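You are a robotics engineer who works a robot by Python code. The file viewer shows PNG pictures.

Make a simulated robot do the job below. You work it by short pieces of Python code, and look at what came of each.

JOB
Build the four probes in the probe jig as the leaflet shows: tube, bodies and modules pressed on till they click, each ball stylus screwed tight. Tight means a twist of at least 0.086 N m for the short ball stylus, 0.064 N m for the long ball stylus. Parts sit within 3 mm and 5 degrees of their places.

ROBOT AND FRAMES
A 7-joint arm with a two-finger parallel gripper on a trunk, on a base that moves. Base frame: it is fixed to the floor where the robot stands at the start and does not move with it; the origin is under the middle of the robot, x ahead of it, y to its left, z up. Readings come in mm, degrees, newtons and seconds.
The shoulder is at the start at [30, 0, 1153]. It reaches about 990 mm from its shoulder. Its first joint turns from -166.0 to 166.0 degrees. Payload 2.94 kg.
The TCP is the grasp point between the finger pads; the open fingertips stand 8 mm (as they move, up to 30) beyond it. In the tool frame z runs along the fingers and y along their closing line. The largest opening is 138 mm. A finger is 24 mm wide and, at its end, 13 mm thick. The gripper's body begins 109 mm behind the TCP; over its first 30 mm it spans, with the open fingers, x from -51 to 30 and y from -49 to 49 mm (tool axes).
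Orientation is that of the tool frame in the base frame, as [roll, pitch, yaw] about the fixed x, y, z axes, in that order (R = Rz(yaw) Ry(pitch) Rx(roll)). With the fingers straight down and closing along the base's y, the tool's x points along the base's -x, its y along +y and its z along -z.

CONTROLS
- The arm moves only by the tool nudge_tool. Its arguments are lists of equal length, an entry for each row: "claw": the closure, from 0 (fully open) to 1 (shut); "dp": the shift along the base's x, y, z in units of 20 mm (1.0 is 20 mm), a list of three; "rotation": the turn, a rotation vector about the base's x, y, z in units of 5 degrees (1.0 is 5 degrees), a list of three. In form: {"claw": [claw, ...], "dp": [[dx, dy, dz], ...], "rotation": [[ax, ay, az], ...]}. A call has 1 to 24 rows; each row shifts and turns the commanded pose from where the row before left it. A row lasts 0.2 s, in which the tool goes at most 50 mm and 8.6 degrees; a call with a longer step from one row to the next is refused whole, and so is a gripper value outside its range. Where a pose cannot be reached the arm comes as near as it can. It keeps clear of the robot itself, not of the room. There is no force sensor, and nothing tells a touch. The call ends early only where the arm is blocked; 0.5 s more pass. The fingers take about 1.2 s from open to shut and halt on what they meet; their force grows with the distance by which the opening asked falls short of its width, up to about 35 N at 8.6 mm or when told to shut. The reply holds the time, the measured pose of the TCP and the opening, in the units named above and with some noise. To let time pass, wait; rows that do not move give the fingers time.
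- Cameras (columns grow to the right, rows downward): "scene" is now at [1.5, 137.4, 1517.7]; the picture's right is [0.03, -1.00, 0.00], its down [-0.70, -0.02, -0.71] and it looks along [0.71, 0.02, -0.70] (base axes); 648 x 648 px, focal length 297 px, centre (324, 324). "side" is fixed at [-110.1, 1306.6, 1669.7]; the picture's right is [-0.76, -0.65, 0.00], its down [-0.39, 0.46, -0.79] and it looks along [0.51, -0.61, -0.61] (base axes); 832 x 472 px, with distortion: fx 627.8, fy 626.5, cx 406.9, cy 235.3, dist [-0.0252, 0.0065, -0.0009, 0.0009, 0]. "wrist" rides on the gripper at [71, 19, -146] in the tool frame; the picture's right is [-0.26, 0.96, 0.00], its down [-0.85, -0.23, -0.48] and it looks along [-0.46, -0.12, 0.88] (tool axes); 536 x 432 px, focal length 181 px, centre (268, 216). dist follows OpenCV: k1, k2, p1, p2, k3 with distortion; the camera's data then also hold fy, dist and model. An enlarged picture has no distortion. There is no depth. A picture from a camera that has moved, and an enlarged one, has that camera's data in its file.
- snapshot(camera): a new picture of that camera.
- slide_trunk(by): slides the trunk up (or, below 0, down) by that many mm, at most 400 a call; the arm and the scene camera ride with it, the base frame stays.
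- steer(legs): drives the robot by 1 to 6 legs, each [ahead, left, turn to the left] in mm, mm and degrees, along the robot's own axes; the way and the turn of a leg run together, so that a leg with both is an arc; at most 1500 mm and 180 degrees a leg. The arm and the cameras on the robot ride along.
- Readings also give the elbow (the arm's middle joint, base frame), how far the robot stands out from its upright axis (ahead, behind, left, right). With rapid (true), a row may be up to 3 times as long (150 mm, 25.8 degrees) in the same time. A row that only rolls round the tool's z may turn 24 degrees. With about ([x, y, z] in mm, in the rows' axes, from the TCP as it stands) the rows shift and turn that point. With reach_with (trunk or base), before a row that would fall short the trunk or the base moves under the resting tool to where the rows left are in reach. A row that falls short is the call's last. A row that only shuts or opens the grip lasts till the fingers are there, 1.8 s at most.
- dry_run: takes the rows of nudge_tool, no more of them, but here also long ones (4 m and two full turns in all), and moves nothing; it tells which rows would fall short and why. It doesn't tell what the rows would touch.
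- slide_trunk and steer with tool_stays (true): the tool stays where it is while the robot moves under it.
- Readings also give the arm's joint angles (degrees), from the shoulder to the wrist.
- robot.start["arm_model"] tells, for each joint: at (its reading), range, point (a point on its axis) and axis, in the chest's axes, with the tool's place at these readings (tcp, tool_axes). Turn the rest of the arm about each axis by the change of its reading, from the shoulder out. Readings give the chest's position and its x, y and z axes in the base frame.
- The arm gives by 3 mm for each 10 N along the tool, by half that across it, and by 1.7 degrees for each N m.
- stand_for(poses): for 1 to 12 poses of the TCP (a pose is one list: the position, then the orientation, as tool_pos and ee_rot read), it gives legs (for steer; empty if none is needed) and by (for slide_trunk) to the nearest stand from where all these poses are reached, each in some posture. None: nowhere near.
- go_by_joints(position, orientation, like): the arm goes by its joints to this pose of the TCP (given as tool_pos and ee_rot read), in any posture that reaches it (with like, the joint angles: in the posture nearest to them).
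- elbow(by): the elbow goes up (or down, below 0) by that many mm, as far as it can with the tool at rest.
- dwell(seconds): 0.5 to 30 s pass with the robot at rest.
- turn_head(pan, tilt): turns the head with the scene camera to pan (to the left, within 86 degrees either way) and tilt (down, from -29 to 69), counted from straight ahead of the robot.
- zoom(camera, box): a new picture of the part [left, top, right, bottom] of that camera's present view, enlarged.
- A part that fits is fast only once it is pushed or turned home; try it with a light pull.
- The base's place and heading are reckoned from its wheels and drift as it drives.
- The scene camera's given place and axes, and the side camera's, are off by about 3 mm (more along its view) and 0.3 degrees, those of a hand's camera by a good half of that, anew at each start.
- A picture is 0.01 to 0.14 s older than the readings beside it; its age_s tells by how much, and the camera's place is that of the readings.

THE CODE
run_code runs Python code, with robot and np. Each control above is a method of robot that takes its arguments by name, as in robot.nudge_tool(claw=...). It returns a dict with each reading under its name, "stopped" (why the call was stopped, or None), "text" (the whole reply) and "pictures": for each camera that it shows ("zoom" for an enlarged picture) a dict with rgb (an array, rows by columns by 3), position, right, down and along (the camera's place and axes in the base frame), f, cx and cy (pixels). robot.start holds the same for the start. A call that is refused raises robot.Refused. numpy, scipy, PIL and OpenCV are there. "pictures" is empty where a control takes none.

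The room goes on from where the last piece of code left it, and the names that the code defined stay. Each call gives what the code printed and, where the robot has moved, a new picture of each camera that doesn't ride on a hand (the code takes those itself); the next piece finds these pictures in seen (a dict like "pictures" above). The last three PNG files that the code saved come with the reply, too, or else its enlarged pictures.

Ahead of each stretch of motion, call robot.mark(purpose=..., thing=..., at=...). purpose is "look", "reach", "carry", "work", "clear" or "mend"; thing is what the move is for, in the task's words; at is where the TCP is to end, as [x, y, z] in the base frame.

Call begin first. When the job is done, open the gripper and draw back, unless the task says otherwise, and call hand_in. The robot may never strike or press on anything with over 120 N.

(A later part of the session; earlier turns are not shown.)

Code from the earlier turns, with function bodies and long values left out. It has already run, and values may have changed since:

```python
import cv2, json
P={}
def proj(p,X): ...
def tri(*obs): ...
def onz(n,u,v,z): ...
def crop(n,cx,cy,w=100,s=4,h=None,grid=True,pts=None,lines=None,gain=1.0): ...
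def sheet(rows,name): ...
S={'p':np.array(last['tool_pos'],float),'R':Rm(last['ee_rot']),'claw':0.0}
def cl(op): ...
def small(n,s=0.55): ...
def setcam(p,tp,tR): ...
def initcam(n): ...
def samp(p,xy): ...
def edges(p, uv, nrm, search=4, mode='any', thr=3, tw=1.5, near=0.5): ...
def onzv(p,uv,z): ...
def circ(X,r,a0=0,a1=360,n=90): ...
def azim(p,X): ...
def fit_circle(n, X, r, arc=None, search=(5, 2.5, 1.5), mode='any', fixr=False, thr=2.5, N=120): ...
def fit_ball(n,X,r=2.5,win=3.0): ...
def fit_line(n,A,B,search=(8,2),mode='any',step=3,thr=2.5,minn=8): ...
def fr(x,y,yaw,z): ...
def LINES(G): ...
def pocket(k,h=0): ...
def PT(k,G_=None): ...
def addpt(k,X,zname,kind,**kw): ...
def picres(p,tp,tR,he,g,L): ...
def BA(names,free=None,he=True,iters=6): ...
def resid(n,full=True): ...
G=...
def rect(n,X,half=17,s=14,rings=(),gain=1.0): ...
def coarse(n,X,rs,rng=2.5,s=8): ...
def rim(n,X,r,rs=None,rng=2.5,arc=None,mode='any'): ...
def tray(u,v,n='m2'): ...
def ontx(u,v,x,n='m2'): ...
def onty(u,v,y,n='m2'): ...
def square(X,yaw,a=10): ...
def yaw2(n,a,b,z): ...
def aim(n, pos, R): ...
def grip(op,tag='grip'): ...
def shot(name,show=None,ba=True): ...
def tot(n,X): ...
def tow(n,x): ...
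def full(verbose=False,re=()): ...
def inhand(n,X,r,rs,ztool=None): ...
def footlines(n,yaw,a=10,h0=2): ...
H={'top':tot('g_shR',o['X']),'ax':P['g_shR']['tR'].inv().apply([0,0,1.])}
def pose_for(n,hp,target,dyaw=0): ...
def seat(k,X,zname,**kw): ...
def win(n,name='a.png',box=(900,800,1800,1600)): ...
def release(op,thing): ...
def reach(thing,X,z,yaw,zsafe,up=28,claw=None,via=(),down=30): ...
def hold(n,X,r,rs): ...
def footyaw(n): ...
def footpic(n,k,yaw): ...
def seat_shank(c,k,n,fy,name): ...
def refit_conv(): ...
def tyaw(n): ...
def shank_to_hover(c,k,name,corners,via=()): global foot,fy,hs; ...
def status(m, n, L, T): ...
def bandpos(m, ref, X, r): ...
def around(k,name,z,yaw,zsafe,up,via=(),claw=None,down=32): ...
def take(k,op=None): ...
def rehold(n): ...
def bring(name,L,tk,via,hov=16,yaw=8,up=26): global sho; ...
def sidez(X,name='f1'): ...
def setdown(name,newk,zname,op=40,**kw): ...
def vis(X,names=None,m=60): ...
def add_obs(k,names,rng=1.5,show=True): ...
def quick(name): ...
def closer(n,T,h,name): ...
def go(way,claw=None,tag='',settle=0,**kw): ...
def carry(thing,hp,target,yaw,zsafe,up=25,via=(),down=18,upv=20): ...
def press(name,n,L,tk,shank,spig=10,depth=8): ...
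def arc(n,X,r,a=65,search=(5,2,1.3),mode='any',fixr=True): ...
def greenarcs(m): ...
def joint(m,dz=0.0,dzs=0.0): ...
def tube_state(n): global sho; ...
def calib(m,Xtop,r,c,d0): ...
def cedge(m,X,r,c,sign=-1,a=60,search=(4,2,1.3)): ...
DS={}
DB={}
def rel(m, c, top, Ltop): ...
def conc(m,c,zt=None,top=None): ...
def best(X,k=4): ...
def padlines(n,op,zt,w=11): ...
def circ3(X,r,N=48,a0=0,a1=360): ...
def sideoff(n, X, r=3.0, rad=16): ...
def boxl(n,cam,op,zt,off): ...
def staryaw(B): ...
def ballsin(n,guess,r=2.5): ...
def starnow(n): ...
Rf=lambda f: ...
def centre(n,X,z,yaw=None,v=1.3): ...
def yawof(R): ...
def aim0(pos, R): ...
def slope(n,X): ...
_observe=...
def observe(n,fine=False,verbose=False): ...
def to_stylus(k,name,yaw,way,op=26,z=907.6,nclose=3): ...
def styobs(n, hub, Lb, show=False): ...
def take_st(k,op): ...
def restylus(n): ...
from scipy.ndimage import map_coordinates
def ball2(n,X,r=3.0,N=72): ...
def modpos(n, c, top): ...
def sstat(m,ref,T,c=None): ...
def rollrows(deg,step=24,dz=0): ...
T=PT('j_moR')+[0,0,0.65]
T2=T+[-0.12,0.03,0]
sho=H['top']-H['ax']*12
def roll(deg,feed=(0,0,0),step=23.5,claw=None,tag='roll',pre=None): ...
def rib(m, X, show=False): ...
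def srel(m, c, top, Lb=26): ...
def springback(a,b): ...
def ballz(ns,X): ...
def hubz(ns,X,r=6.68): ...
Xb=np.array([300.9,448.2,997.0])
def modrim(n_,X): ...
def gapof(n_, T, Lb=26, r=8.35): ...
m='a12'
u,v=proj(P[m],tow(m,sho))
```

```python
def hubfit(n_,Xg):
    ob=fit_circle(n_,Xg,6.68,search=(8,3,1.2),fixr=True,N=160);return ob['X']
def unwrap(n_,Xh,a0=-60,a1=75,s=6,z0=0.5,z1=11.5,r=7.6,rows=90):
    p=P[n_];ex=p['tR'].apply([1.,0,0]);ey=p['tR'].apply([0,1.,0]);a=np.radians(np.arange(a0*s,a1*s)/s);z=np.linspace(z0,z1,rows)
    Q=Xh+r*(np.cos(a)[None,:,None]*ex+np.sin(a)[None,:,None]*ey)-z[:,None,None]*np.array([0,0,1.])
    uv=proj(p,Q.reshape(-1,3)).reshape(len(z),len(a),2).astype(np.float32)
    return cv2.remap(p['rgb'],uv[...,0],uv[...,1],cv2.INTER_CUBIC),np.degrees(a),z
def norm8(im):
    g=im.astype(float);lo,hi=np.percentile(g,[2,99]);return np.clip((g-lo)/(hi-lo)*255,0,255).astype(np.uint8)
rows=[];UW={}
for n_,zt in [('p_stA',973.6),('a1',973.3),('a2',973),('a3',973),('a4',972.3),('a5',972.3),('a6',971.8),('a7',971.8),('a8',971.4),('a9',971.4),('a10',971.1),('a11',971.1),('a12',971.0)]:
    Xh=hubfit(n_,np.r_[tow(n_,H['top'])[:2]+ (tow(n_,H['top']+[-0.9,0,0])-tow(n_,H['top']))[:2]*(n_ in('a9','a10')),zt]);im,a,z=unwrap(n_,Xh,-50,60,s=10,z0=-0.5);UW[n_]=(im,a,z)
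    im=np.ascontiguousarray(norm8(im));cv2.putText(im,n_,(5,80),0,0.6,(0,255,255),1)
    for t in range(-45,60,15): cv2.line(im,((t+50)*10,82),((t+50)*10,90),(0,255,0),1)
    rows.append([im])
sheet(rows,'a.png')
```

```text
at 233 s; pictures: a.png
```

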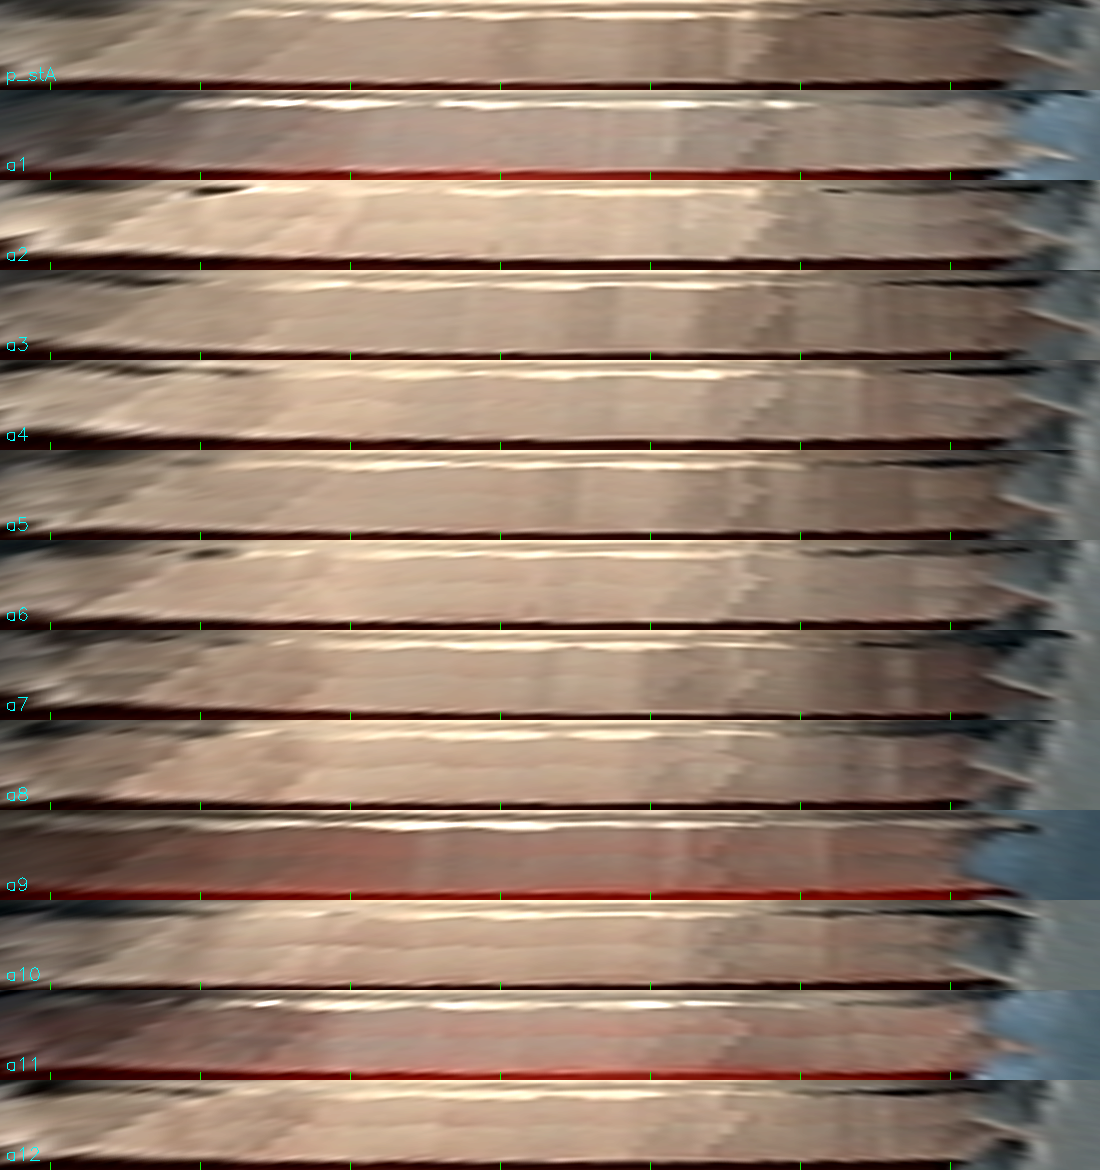

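```python
X=np.r_[PT('stA')[:2],886.2];p=P['o_disc'];a=np.radians(np.arange(0,360,0.5));rr=np.linspace(7.0,8.3,53)
Q=X+rr[None,:,None]*np.stack([np.cos(a),np.sin(a),0*a],-1)[:,None,:];uv=proj(p,Q.reshape(-1,3));im=p['rgb'].astype(float);ch=(im[...,0]-im[...,2])/(im[...,0]+im[...,2]+10)
s=map_coordinates(ch,[uv[:,1],uv[:,0]],order=1).reshape(len(a),-1);e=s.sum(1);F=np.abs(np.fft.rfft(e-e.mean()));print([(int(k),round(F[k],1)) for k in np.argsort(-F[8:])[:4]+8])
def ribphase(n_,Xh,N,a0=-38,a1=50):
    im,a,z=unwrap(n_,Xh,a0,a1,s=4,z0=8.5,z1=13.5,rows=60);g=im[...,1].astype(float)
    hi=g[:12].mean(0);lo=g[-12:].mean(0);e=((g-lo)/(hi-lo)).clip(0,1).sum(0)*(5/60);ar=np.radians(a)
    A=np.c_[np.vander(ar,5),np.cos(N*ar),np.sin(N*ar)];q=np.linalg.lstsq(A,e,rcond=None)[0];res=e-A@q
    return np.degrees(np.arctan2(q[-1],q[-2]))/N%(360/N),np.hypot(q[-1],q[-2]),res.std()
N=int(np.argsort(-F[8:])[0]+8);XH={}
for n_,zt in [('p_stA',973.6),('a1',973.3),('a2',973),('a2o',973),('a3',973),('a4',972.3),('a4o',972.3),('a5',972.3),('a6',971.8),('a6o',971.8),('a7',971.8),('a8',971.4),('a8o',971.4),('a9',971.4),('a10',971.1),('a10o',971.1),('a11o',971.1),('a11',971.1),('a12',971.0)]:
    b=onz(n_,*ball2(n_,np.array([301,448.1,zt+26]))['uv'],zt+26);Xh=hubfit(n_,b-[0,0,26]);XH[n_]=Xh
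    ph,am,rs=ribphase(n_,Xh,N);y=yawof(P[n_]['tR'])
    print(n_,'in hand %.1f'%ph,'in room %.1f'%((y-ph)%(360/N)),'amp %.3f res %.3f'%(am,rs))
```

```text
[(24, np.float64(217.1)), (12, np.float64(66.0)), (10, np.float64(47.1)), (21, np.float64(40.0))]
p_stA in hand 1.4 in room 6.5 amp 0.018 res 0.105
a1 in hand 10.8 in room 12.4 amp 0.009 res 0.069
a2 in hand 13.3 in room 14.6 amp 0.014 res 0.058
a2o in hand 12.6 in room 0.1 amp 0.008 res 0.055
a3 in hand 8.0 in room 12.2 amp 0.033 res 0.057
a4 in hand 5.3 in room 3.7 amp 0.038 res 0.082
a4o in hand 8.2 in room 0.7 amp 0.019 res 0.054
a5 in hand 5.9 in room 14.4 amp 0.070 res 0.205
a6 in hand 10.9 in room 12.9 amp 0.016 res 0.071
a6o in hand 8.6 in room 0.2 amp 0.009 res 0.054
a7 in hand 4.6 in room 0.4 amp 0.044 res 0.146
a8 in hand 2.6 in room 6.3 amp 0.048 res 0.207
a8o in hand 11.8 in room 11.9 amp 0.018 res 0.048
a9 in hand 5.1 in room 8.9 amp 0.047 res 0.214
a10 in hand 0.6 in room 8.2 amp 0.032 res 0.079
a10o in hand 1.3 in room 7.4 amp 0.006 res 0.056
a11o in hand 1.5 in room 2.9 amp 0.026 res 0.054
a11 in hand 2.0 in room 2.2 amp 0.032 res 0.243
a12 in hand 3.0 in room 5.9 amp 0.046 res 0.269
at 233 s; pictures: none, as the robot has not moved
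```

```python
def ringmap(n_,Xh,a0=-75,a1=105,s=6,z=1.35,r0=6.9,r1=8.5,rows=48):
    p=P[n_];ex=p['tR'].apply([1.,0,0]);ey=p['tR'].apply([0,1.,0]);a=np.radians(np.arange(a0*s,a1*s)/s);r=np.linspace(r0,r1,rows)
    Q=Xh+r[:,None,None]*(np.cos(a)[None,:,None]*ex+np.sin(a)[None,:,None]*ey)-np.array([0,0,z])
    uv=proj(p,Q.reshape(-1,3)).reshape(len(r),len(a),2).astype(np.float32)
    return cv2.remap(p['rgb'],uv[...,0],uv[...,1],cv2.INTER_CUBIC),np.degrees(a),r
def ribphase(n_,Xh,a0=-35,a1=45):
    im,a,r=ringmap(n_,Xh,a0,a1);g=np.log(im.astype(float).mean(2)+10);k=(r>7.55)&(r<7.95);e=g[k].mean(0);ar=np.radians(a)
    A=np.c_[np.vander(ar,6),np.cos(24*ar),np.sin(24*ar)];q=np.linalg.lstsq(A,e,rcond=None)[0];res=e-A@q
    return np.degrees(np.arctan2(q[-1],q[-2]))/24%15,np.hypot(q[-1],q[-2]),res.std()
rows=[]
for n_,Xh in XH.items():
    im,a,r=ringmap(n_,Xh);im=np.ascontiguousarray(norm8(im));ph,am,rs=ribphase(n_,Xh);y=yawof(P[n_]['tR'])
    cv2.putText(im,n_,(5,40),0,0.5,(0,255,255),1)
    for t in np.arange(-75,105,15)+ph: cv2.line(im,(int((t+75)*6),42),(int((t+75)*6),48),(0,255,0),1)
    rows.append([im]);print(n_,'in hand %.1f'%ph,'in room %.1f'%((y-ph)%15),'amp %.3f res %.3f'%(am,rs))
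sheet(rows,'a.png')
```

```text
p_stA in hand 12.8 in room 10.1 amp 0.017 res 0.092
a1 in hand 15.0 in room 8.3 amp 0.071 res 0.068
a2 in hand 8.0 in room 5.0 amp 0.012 res 0.050
a2o in hand 12.3 in room 0.4 amp 0.034 res 0.032
a3 in hand 4.7 in room 0.5 amp 0.057 res 0.083
a4 in hand 4.6 in room 4.4 amp 0.053 res 0.089
a4o in hand 4.1 in room 4.9 amp 0.044 res 0.033
a5 in hand 3.0 in room 2.3 amp 0.028 res 0.090
a6 in hand 10.2 in room 13.6 amp 0.021 res 0.102
a6o in hand 2.2 in room 6.7 amp 0.056 res 0.054
a7 in hand 14.5 in room 5.5 amp 0.081 res 0.089
a8 in hand 12.7 in room 11.1 amp 0.024 res 0.081
a8o in hand 13.9 in room 9.7 amp 0.058 res 0.061
a9 in hand 4.3 in room 9.7 amp 0.095 res 0.085
a10 in hand 7.5 in room 1.3 amp 0.048 res 0.086
a10o in hand 0.1 in room 8.5 amp 0.011 res 0.023
a11o in hand 1.6 in room 2.7 amp 0.107 res 0.094
a11 in hand 14.7 in room 4.5 amp 0.084 res 0.071
a12 in hand 15.0 in room 9.0 amp 0.035 res 0.071
at 233 s; pictures: a.png
```

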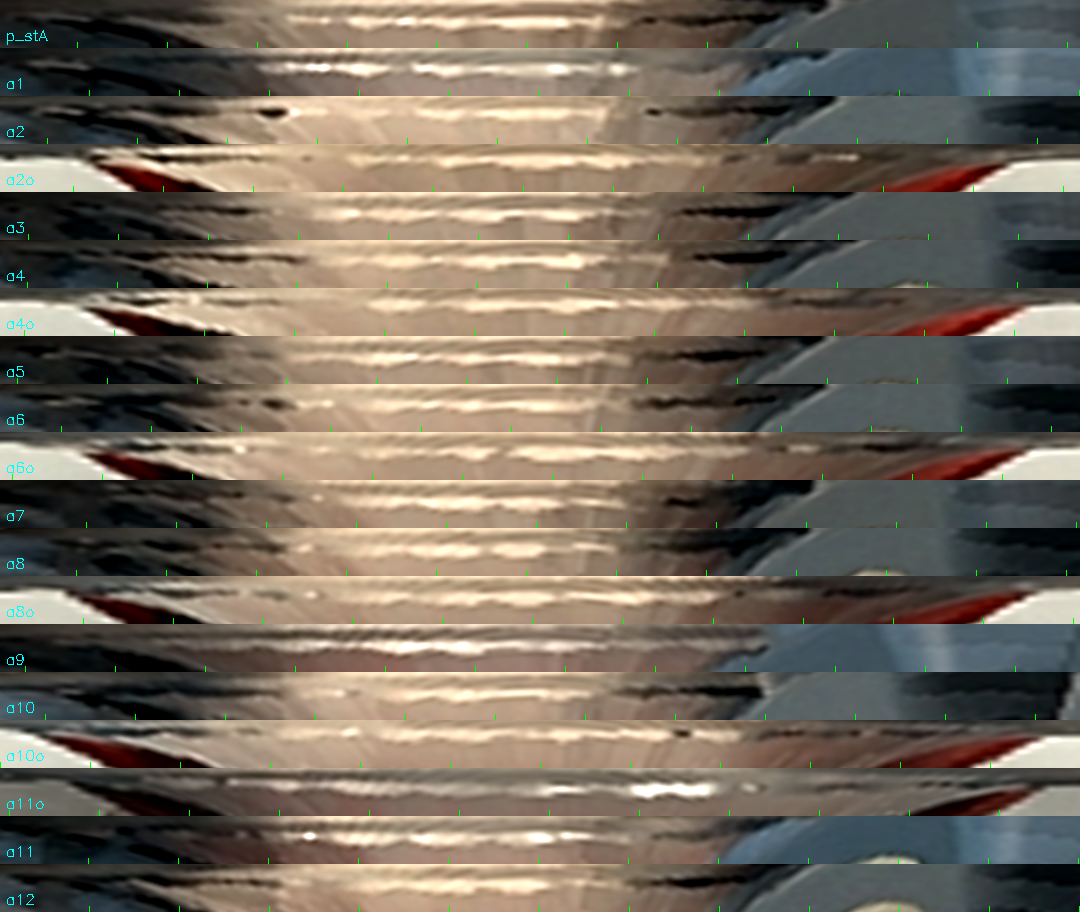

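```python
print({k:(v if k!='rgb' else v.shape) for k,v in P['a12'].items() if k in('f','cx','cy','rgb')})
import time;t0=time.time()
for dx in (0,0.04,0.08):
    q=robot.zoom(camera='wrist',box=[268-44.66+dx,230-36,268+44.66+dx,230+36])['pictures']['zoom'];print(q['f'],q['cx'],q['cy'],q['along'],q['right'],q['rgb'].shape)
print(time.time()-t0)
```

```text
{'f': 1087.6, 'cx': 1339.4, 'cy': 1230.7, 'rgb': (1728, 2680, 3)}
1086.8 268.0 132.1 [-0.47 -0.07 -0.88] [ 0.15 -0.99 -0.  ] (432, 536, 3)
1087.6 267.7 132.0 [-0.47 -0.07 -0.88] [ 0.15 -0.99 -0.  ] (432, 536, 3)
1087.6 267.7 132.0 [-0.47 -0.07 -0.88] [ 0.15 -0.99 -0.  ] (432, 536, 3)
2.435340166091919
at 233 s; pictures: 2602_zoom.png, 2603_zoom.png, 2604_zoom.png
```

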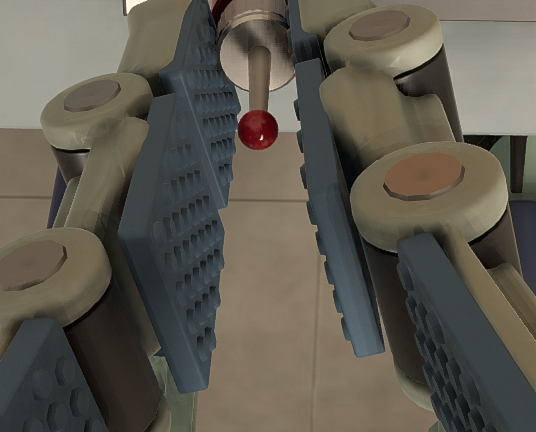

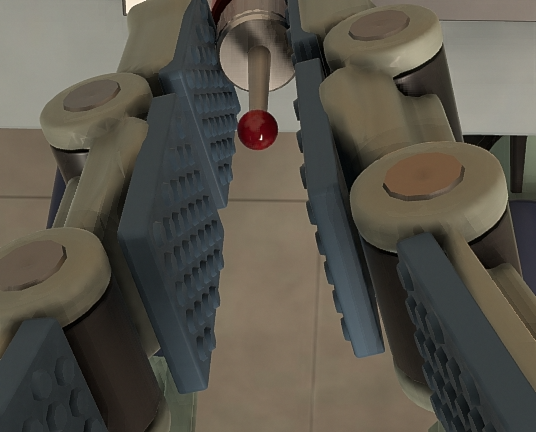

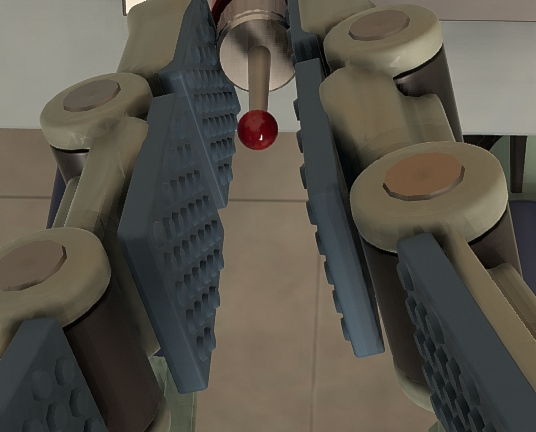

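```python
def fine(n_,X,k=4,half=90,s=4):
    # average of shifted enlargements, laid into the frame of picture n_
    p=P[n_];u,v=proj(p,X);u=int(round(u));v=int(round(v));cx0,cy0=268+(u-p['cx'])/6,216+(v-p['cy'])/6
    g=(np.arange(2*half*s)-(2*half*s-1)/2)/s;U,V=np.meshgrid(u+g,v+g);acc=0
    for i in range(k):
        for j in range(k):
            x=round(cx0,1)+0.1*(2*i+j*5);y=round(cy0,1)+0.1*(2*j+i*5)
            q=robot.zoom(camera='wrist',box=[x-44.65,y-36,x+44.65,y+36])['pictures']['zoom']
            mx=((U-p['cx'])/p['f']*q['f']+q['cx']-0.5).astype(np.float32);my=((V-p['cy'])/p['f']*q['f']+q['cy']-0.5).astype(np.float32)
            acc=acc+cv2.remap(q['rgb'].astype(np.float32),mx,my,cv2.INTER_LANCZOS4)
    im=acc/k**2;im=im+0.8*(im-cv2.GaussianBlur(im,(0,0),0.7*s))
    o={kk:p[kk] for kk in('position','right','down','along','tp','tR')};o.update(rgb=im.clip(0,255).astype(np.uint8),f=p['f']*s,cx=(p['cx']-u)*s+(2*half*s-1)/2,cy=(p['cy']-v)*s+(2*half*s-1)/2)
    P[n_+'F']=o;return o
fine('a12',XH['a12']-[0,0,4],k=4,half=60,s=6)
u,v=proj(P['a12'],XH['a12']-[0,0,4]);sheet([[np.clip(P['a12F']['rgb']*1.3,0,255).astype(np.uint8),crop('a12',u,v,120,6,gain=1.3,grid=False)],[norm8(ringmap('a12F',XH['a12'])[0])],[norm8(ringmap('a12',XH['a12'])[0])]],'a.png');print(ribphase('a12F',XH['a12']))
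```

```text
(np.float64(13.956503369798249), np.float64(0.03731778814368828), np.float64(0.0816996702206511))
at 233 s; pictures: a.png
```

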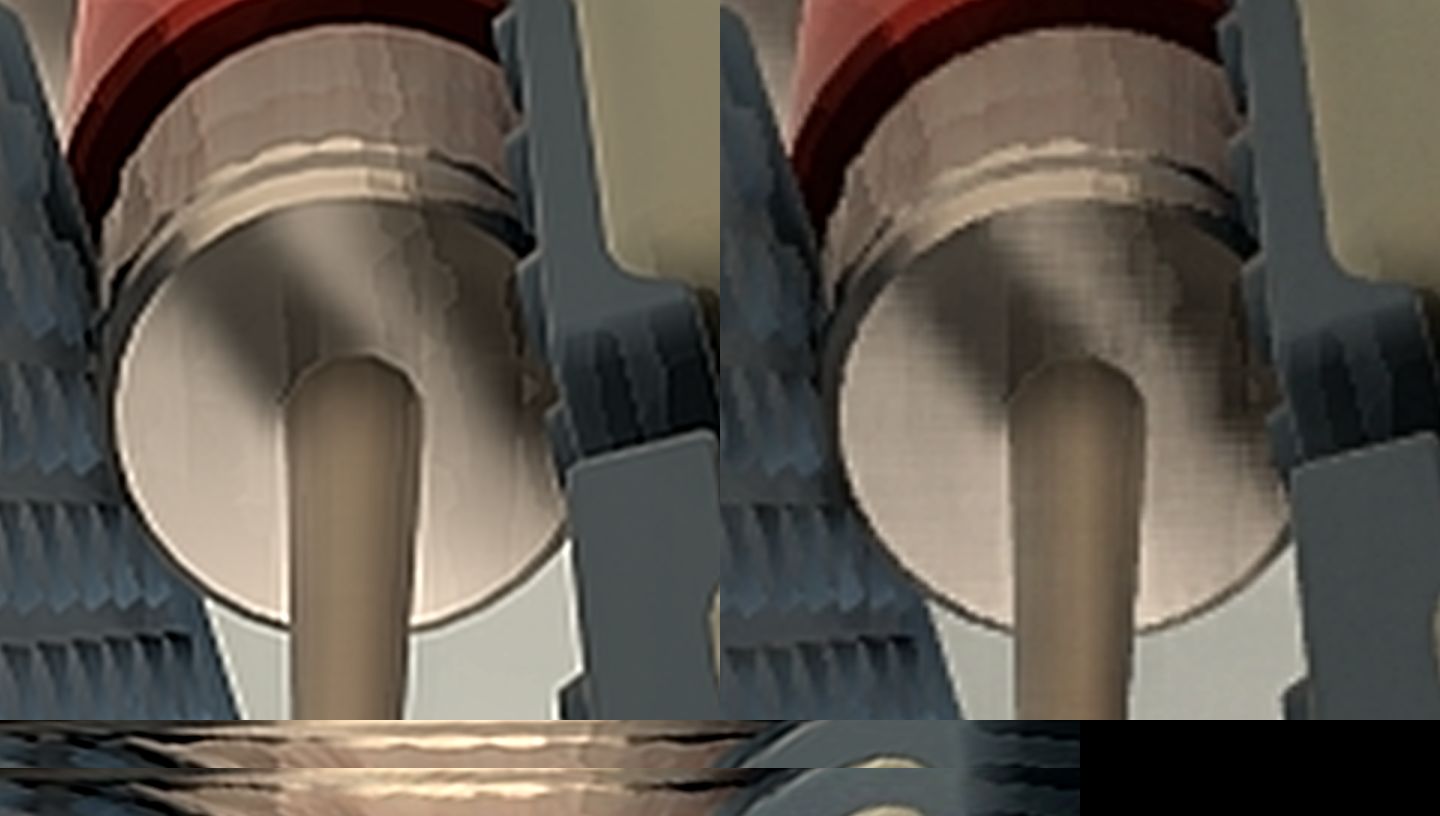

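```python
def ribphase(n_,Xh,a0=-22,a1=32,show=False):
    im,a,r=ringmap(n_,Xh,a0,a1,r0=7.3,r1=8.5,rows=61);g=np.log(im.astype(float).mean(2)+10);d=-np.gradient(cv2.GaussianBlur(g,(0,0),1.5),axis=0)
    j0=np.abs(d).mean(1)[15:].argmax()+15 if 0 else d.mean(1)[10:].argmax()+10;sl=slice(max(0,j0-10),j0+11);w=np.clip(d[sl],0,None)**2;e=(w*r[sl,None]).sum(0)/(w.sum(0)+1e-9);ar=np.radians(a);wt=np.sqrt(w.sum(0));wt/=wt.mean()
    A=np.c_[np.vander(ar,3),np.cos(24*ar),np.sin(24*ar)];q=np.linalg.lstsq(A*wt[:,None],e*wt,rcond=None)[0];res=(e-A@q)*wt
    ph=np.degrees(np.arctan2(q[-1],q[-2]))/24%15;y=yawof(P[n_]['tR'])
    if show: print(n_,'ribs in hand %.1f'%ph,'in room %.1f'%((y-ph)%15),'amp %.3f res %.3f r %.2f'%(np.hypot(q[-1],q[-2]),res.std(),r[j0]))
    return ph
for n_ in XH: ribphase(n_,XH[n_],show=True)
fine('a12',XH['a12']-[0,0,14],k=4,half=95,s=4);ribphase('a12F',XH['a12'],show=True)
roll(7.5,tag='screw')
m='a13';shot(m);sstat(m,'c_stA',T2);XH[m]=hubfit(m,XH['a12']);fine(m,XH[m]-[0,0,14],k=4,half=95,s=4);ribphase(m+'F',XH[m],show=True)
sheet([[np.clip(P[k]['rgb']*1.3,0,255).astype(np.uint8) for k in['a12F','a13F']],[norm8(ringmap('a12F',XH['a12'])[0])],[norm8(ringmap('a13F',XH['a13'])[0])]],'a.png')
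```

```text
p_stA ribs in hand 15.0 in room 8.0 amp 0.042 res 0.036 r 7.76
a1 ribs in hand 0.4 in room 7.9 amp 0.050 res 0.035 r 7.72
a2 ribs in hand 13.8 in room 14.2 amp 0.046 res 0.037 r 7.60
a2o ribs in hand 13.6 in room 14.1 amp 0.063 res 0.039 r 7.58
a3 ribs in hand 5.1 in room 0.2 amp 0.082 res 0.036 r 7.76
a4 ribs in hand 5.1 in room 3.9 amp 0.085 res 0.035 r 7.72
a4o ribs in hand 5.2 in room 3.8 amp 0.061 res 0.029 r 7.58
a5 ribs in hand 2.6 in room 2.6 amp 0.069 res 0.028 r 7.78
a6 ribs in hand 2.7 in room 6.2 amp 0.058 res 0.036 r 7.74
a6o ribs in hand 3.0 in room 5.8 amp 0.072 res 0.044 r 7.72
a7 ribs in hand 0.2 in room 4.8 amp 0.058 res 0.031 r 7.80
a8 ribs in hand 13.4 in room 10.4 amp 0.054 res 0.044 r 7.80
a8o ribs in hand 14.5 in room 9.1 amp 0.077 res 0.040 r 7.76
a9 ribs in hand 4.4 in room 9.6 amp 0.045 res 0.043 r 7.76
a10 ribs in hand 3.8 in room 5.0 amp 0.061 res 0.042 r 7.76
a10o ribs in hand 4.0 in room 4.7 amp 0.047 res 0.042 r 7.50
a11o ribs in hand 0.7 in room 3.7 amp 0.063 res 0.042 r 7.76
a11 ribs in hand 14.1 in room 5.1 amp 0.064 res 0.029 r 7.80
a12 ribs in hand 13.6 in room 10.4 amp 0.058 res 0.044 r 7.76
a12F ribs in hand 13.4 in room 10.5 amp 0.062 res 0.031 r 7.74
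screw t 234.3 pos [300.4, 448.0, 991.4] rot [-180.0, 0.1, 16.3] open 14.4 | meas-cmd [ 0.49 -0.08 -1.  ] [-0.16 -0.05 -0.05] | q [-70.4, 14.8, -60.2, 131.0, 18.9, 43.2, 160.5] chest [-56.8, 359.4, 1152.3]
a13 nobs 12 tp [301.22 448.35 991.06] -cmd [ 1.31  0.27 -1.33] [-0.13 -0.1   0.01] -read [ 0.82  0.35 -0.34] sd [0.05 0.05 0.07] | 
a13 off [ 0.36 -0.15  0.73] push -3.1 N side [-0.1  -0.29] rot err [-0.13 -0.1   0.01] yaw -163.64 ball px [-0.42 -1.48] axis [-0.05 -0.  ]
a13F ribs in hand 13.4 in room 3.0 amp 0.061 res 0.031 r 7.78
at 234 s; pictures: scene, side, a.png
```

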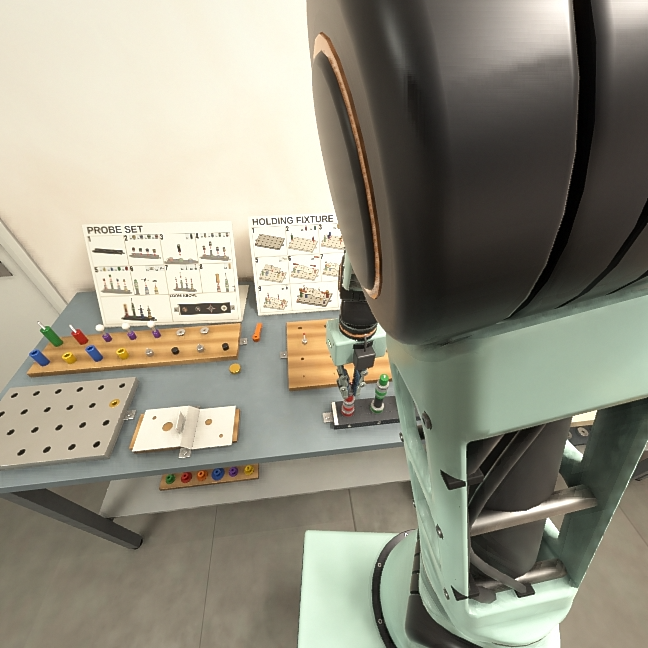

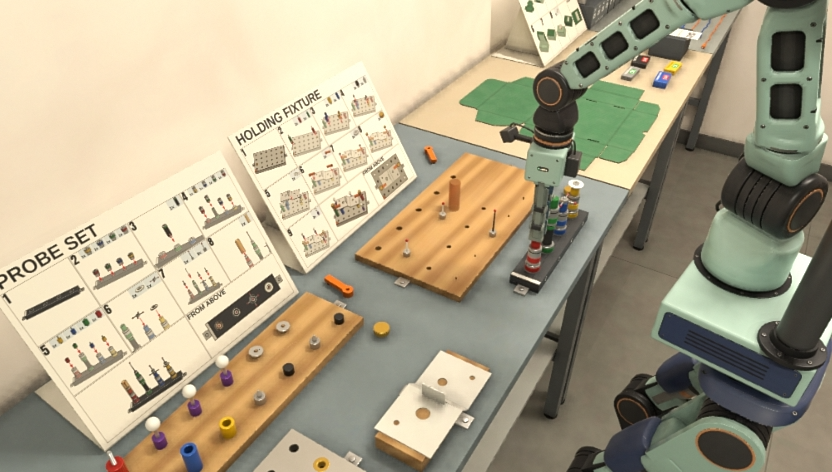

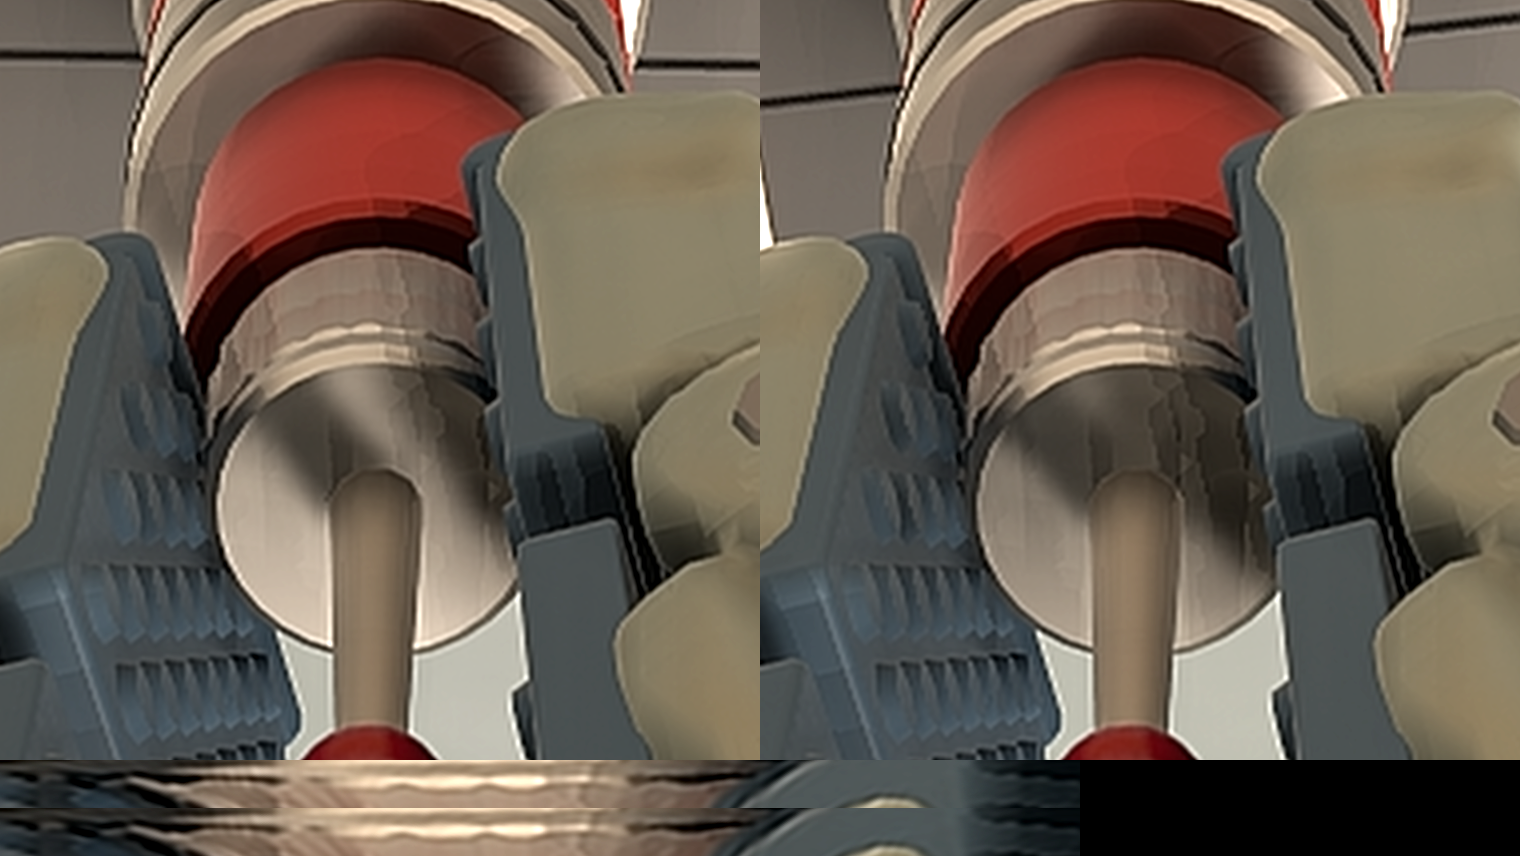

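```python
def edgeprof(n_,X,r,a0,a1,sgn=None,col=None,w=0.45,s=3):
    # radius of an edge against the angle in the room; a0,a1 counted from the camera's side
    p=P[n_];az=azim(p,X);a=np.radians(az+np.arange(a0*s,a1*s)/s);rr=np.linspace(r-w,r+w,37)
    Q=np.array(X)+rr[:,None,None]*np.stack([np.cos(a),np.sin(a),0*a],-1)[None]
    uv=proj(p,Q.reshape(-1,3)).reshape(len(rr),len(a),2).astype(np.float32);im=cv2.remap(p['rgb'].astype(np.float32),uv[...,0],uv[...,1],cv2.INTER_CUBIC)
    g=np.log(im.clip(0)+10);g=g.mean(2) if col is None else g@np.array(col)
    d=np.gradient(cv2.GaussianBlur(g,(0,0),1.0),axis=0);d=d*(sgn if sgn else np.sign(d[8:-8].mean()));wt=np.clip(d,0,None)**2
    return a,(wt*rr[:,None]).sum(0)/(wt.sum(0)+1e-12),np.sqrt(wt.sum(0))
def harm(a,e,wt,N,deg=5):
    wt=wt/wt.mean();x=(a-a.mean())/a.std();A=np.c_[np.vander(x,deg),np.cos(N*a),np.sin(N*a)];q=np.linalg.lstsq(A*wt[:,None],e*wt,rcond=None)[0]
    return np.degrees(np.arctan2(q[-1],q[-2]))/N%(360/N),np.hypot(q[-1],q[-2])
top=PT('j_moR')
def edges(n_,c='R',top=top):
    out={}
    f=fit_circle(n_,top-[0,0,19.35],9.0,arc=(-55,55),search=(5,2,1.3),fixr=True,N=200,thr=2);out['mod']=edgeprof(n_,f['X'],9.0,-55,55,col=[-1,1,0])
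    b=cedge(n_,top-[0,0,19.1+DB[c]],12.7,c,search=(5,2,1.3));out['body']=edgeprof(n_,b['X'],12.7,-55,55,col=[-1,1,0],w=0.3)
    s=cedge(n_,top-[0,0,57.1+DS[c]],14.9,c,search=(5,2,1.3));out['shank']=edgeprof(n_,s['X'],14.9,-55,55,col=[-1,1,0],w=0.3)
    return out
AN=['h_stA','p_stA','a1','a2o','a3','a4o','a5','a6o','a7','a8o','a9','a10o','a11o','a11','a12','a13']
E={n_:edges(n_) for n_ in AN}
for part in ['mod','body','shank']:
    sp={N:np.mean([harm(*E[n_][part],N)[1] for n_ in AN]) for N in range(14,66,2)}
    print(part,{N:round(v*1000) for N,v in sp.items()})
```

```text
Traceback (most recent call last):
  File "code129", line 20, in <module>
    E={n_:edges(n_) for n_ in AN}
          ~~~~~^^^^
  File "code129", line 15, in edges
    f=fit_circle(n_,top-[0,0,19.35],9.0,arc=(-55,55),search=(5,2,1.3),fixr=True,N=200,thr=2);out['mod']=edgeprof(n_,f['X'],9.0,-55,55,col=[-1,1,0])
TypeError: edges() takes from 1 to 3 positional arguments but 6 were given
at 234 s; pictures: none, as the robot has not moved
```

```python
partedges=edges
import linecache,gc,types,dis
print(fit_circle.__code__.co_filename,fit_ball.__code__.co_filename,_observe.__code__.co_filename,rim.__code__.co_filename)
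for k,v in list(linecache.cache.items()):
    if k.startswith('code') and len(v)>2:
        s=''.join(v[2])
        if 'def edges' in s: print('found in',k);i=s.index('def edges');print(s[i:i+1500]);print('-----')
print([ (o.__code__.co_filename,o.__code__.co_argcount) for o in gc.get_objects() if isinstance(o,types.FunctionType) and o.__name__=='edges'])
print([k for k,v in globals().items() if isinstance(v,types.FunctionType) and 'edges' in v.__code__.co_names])
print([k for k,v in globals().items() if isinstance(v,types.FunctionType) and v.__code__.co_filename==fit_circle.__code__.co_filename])
```

```text
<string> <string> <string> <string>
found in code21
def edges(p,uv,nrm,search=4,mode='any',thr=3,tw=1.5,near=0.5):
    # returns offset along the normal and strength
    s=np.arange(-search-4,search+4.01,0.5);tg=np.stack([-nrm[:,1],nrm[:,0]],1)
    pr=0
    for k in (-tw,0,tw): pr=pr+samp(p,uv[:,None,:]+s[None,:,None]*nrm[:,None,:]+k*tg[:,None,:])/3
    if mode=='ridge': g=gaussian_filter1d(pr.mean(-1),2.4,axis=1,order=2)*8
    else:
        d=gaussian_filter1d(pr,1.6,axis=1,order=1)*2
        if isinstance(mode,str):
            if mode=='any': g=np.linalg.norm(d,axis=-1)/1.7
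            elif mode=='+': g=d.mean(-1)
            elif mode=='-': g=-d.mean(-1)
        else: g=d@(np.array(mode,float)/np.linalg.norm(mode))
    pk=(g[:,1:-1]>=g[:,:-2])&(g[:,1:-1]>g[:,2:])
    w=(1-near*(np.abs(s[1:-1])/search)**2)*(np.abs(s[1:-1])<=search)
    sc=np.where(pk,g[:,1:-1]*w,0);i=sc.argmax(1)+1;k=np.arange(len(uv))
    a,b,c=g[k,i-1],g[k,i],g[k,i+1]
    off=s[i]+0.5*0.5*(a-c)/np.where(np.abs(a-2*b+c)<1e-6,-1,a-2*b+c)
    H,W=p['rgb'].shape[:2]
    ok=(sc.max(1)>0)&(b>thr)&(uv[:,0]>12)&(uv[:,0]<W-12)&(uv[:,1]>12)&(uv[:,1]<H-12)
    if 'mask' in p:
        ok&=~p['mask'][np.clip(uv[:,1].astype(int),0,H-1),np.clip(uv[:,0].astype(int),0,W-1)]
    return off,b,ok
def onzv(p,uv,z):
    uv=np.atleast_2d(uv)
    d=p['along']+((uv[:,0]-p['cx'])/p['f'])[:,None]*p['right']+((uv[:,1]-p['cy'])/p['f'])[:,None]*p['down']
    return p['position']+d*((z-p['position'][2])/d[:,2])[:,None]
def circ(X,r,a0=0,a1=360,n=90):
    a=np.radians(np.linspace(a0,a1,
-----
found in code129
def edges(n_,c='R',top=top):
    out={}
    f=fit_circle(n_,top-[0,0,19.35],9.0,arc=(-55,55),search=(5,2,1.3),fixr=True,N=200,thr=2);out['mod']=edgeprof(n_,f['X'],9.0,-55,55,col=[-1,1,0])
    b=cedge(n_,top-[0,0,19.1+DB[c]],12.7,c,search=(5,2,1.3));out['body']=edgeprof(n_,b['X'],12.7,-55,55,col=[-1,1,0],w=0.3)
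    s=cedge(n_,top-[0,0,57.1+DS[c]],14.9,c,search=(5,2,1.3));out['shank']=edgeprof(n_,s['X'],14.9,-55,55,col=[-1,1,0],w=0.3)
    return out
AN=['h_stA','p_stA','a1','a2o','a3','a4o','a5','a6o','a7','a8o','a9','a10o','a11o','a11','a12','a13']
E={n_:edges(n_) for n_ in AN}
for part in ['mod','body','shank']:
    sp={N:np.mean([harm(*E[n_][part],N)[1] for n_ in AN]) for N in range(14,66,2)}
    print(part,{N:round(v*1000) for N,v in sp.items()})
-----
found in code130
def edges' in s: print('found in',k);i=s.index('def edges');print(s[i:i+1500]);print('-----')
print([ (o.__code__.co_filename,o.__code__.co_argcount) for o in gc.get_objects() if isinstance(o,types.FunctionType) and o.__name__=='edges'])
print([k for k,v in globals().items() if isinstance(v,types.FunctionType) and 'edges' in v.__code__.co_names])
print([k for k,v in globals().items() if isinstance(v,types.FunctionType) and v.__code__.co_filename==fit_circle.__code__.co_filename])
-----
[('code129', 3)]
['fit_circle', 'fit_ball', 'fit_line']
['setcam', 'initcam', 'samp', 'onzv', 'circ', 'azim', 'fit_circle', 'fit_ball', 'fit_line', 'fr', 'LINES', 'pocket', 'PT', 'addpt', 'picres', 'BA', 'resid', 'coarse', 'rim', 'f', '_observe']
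at 234 s; pictures: none, as the robot has not moved
```

```python
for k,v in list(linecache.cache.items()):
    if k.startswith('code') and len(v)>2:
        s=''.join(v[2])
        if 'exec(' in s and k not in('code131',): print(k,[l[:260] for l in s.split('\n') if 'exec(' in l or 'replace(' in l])
s=''.join(linecache.cache['code21'][2]);exec(s[s.index('def edges'):s.index('def onzv')])
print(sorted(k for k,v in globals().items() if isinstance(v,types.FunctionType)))
modpos('a12','R',PT('j_moR'))
E={n_:partedges(n_) for n_ in AN}
for part in ['mod','body','shank']:
    sp={N:np.mean([harm(*E[n_][part],N)[1] for n_ in AN]) for N in range(14,66,2)}
    print(part,{N:round(v*1000) for N,v in sp.items()})
```

```text
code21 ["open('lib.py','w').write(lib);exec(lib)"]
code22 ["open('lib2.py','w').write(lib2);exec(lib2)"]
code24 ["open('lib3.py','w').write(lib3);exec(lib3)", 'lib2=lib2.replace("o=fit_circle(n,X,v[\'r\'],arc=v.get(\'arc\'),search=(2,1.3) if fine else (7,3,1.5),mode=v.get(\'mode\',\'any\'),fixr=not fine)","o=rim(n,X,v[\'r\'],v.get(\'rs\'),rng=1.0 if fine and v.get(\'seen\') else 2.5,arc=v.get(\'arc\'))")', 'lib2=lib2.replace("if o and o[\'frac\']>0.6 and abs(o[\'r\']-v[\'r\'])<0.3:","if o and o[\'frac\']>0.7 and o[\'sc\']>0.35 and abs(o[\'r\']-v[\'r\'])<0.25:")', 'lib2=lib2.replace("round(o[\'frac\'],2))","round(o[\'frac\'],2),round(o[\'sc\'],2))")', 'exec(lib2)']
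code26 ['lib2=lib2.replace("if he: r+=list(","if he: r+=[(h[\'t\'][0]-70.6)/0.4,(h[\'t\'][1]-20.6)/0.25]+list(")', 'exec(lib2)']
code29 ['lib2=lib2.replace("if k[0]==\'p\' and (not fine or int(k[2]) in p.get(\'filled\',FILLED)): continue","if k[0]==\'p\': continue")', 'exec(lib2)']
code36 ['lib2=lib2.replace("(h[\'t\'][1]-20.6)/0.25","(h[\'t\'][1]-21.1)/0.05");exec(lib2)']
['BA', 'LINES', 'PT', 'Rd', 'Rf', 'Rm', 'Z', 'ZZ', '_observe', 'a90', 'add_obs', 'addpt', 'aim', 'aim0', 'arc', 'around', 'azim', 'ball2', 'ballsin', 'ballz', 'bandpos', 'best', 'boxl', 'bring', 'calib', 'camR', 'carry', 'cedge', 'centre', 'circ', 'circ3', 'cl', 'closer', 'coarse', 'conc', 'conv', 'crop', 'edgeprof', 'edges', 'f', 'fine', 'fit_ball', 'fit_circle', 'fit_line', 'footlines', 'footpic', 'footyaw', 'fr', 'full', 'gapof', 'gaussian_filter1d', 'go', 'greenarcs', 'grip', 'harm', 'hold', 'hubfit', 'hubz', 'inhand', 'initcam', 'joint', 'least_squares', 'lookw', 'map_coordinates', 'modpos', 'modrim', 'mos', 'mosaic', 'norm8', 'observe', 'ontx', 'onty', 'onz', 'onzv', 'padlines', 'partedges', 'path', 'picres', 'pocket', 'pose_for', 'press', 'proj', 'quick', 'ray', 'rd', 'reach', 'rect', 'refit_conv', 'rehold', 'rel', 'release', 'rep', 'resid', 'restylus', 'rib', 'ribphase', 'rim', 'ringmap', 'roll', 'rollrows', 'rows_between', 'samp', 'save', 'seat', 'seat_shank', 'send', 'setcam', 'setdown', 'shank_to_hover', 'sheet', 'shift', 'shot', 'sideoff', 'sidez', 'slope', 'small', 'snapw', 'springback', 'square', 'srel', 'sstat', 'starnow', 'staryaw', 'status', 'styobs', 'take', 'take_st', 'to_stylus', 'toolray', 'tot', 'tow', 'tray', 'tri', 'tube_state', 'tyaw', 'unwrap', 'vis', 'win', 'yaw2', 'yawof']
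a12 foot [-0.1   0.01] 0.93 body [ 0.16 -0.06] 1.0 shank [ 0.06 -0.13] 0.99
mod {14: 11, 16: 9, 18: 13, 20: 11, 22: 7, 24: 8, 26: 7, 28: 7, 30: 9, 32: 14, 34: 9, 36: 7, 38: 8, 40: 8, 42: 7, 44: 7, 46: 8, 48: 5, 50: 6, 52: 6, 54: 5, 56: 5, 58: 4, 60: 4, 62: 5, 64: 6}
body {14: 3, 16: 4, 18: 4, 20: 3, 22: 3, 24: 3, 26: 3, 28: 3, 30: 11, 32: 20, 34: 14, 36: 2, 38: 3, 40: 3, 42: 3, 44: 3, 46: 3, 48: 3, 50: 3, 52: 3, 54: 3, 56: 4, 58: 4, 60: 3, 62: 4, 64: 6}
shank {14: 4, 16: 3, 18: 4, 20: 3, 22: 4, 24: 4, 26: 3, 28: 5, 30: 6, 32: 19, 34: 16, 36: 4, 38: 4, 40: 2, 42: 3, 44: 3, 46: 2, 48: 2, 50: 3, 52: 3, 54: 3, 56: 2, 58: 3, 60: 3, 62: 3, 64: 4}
at 234 s; pictures: none, as the robot has not moved
```

```python
for n_ in ['u_moR','h_moB','t5']+AN+['a12F','a13F']:
    try:
        e=E.get(n_) or partedges(n_)
    except Exception as ex:
        f=fit_circle(n_[:-1],top-[0,0,19.35],9.0,arc=(-55,55),search=(5,2,1.3),fixr=True,N=200,thr=2);e={'mod':edgeprof(n_,f['X'],9.0,-55,55,col=[-1,1,0])}
    print('%-7s'%n_,' | '.join('%s %5.2f (%2.0f)'%(k,harm(*v,32)[0],1000*harm(*v,32)[1]) for k,v in e.items()))
```

```text
u_moR   mod  7.72 (20) | body  7.99 (22) | shank  8.19 (19)
h_moB   mod  8.48 (16) | body  7.45 (28) | shank  8.15 (18)
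t5      mod  7.71 (17) | body  8.14 (29) | shank  8.14 (27)
h_stA   mod  8.24 ( 9) | body  8.01 (13) | shank  8.07 (17)
p_stA   mod  7.85 (21) | body  8.10 (16) | shank  7.99 (19)
a1      mod  7.26 (14) | body  7.78 (22) | shank  7.29 (16)
a2o     mod  4.39 (18) | body  6.89 (20) | shank  7.28 (17)
a3      mod  5.74 ( 8) | body  6.88 (21) | shank  7.17 (17)
a4o     mod  5.79 (21) | body  6.18 (21) | shank  6.46 (22)
a5      mod  5.97 (16) | body  6.38 (18) | shank  6.70 (19)
a6o     mod  5.69 (12) | body  6.09 (20) | shank  6.59 (21)
a7      mod  5.62 (11) | body  6.82 (22) | shank  6.77 (21)
a8o     mod  4.73 (20) | body  6.67 (18) | shank  6.78 (20)
a9      mod  4.92 ( 9) | body  6.50 (21) | shank  6.63 (15)
a10o    mod  0.52 (13) | body  6.08 (20) | shank  6.47 (18)
a11o    mod 11.10 (15) | body  6.53 (25) | shank  6.49 (15)
a11     mod  0.90 (10) | body  6.73 (23) | shank  7.03 (22)
a12     mod  1.16 (11) | body  6.46 (20) | shank  6.46 (22)
a13     mod  4.29 (13) | body  6.14 (19) | shank  6.25 (18)
a12F    mod  9.79 (12)
a13F    mod  2.76 (11)
at 234 s; pictures: none, as the robot has not moved
```

```python
robot.mark(purpose='work',thing='light pull on the red probe',at=(P['a13']['tp']+[0,0,2.5]).round(1).tolist())
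go([(S['p']+[-0.1,0,3.0],None,1.0)],tag='pull')
m='a14';shot(m);sstat(m,'c_stA',T2);dz=P[m]['tp'][2]-P['a13']['tp'][2];print('hand rose',dz)
modpos('a13','R',top);modpos(m,'R',top);modpos(m,'R',top+[0,0,dz])
u,v=proj(P[m],top-[0,0,30]);sheet([[crop(k,u,v,220,3.5,gain=1.2) for k in ['a13',m]]],'b.png');sidez(T-[0,0,30],'f1')
```

```text
pull t 235.3 pos [299.7, 448.8, 991.5] rot [179.9, 0.1, 16.5] open 14.4 | meas-cmd [-0.11  0.72 -3.9 ] [-0.25 -0.07  0.15] | q [-71.0, 14.5, -60.5, 130.9, 18.4, 43.3, 161.0] chest [-56.6, 359.4, 1152.3]
a14 nobs 12 tp [301.05 449.   992.48] -cmd [ 1.24  0.92 -2.92] [-0.26 -0.12  0.13] -read [1.35 0.2  0.98] sd [0.05 0.05 0.07] | 
a14 off [0.2  0.43 2.14] push -8.4 N side [-0.17  0.36] rot err [-0.26 -0.12  0.12] yaw -163.52 ball px [-0.42 -1.47] axis [-0.03 -0.13]
hand rose 1.4129055304651956
a13 foot [-0.15 -0.07] 0.95 body [ 0.12 -0.13] 1.0 shank [ 0.04 -0.13] 0.98
a14 foot [-0.74  0.43] 0.9 body [-0.34  0.16] 1.0 shank [-0.33 -0.03] 1.0
a14 foot [-0.28  0.43] 0.9 body [0.03 0.16] 1.0 shank [ 0.   -0.01] 1.0
at 235 s; pictures: scene, side, b.png, f1.png
```

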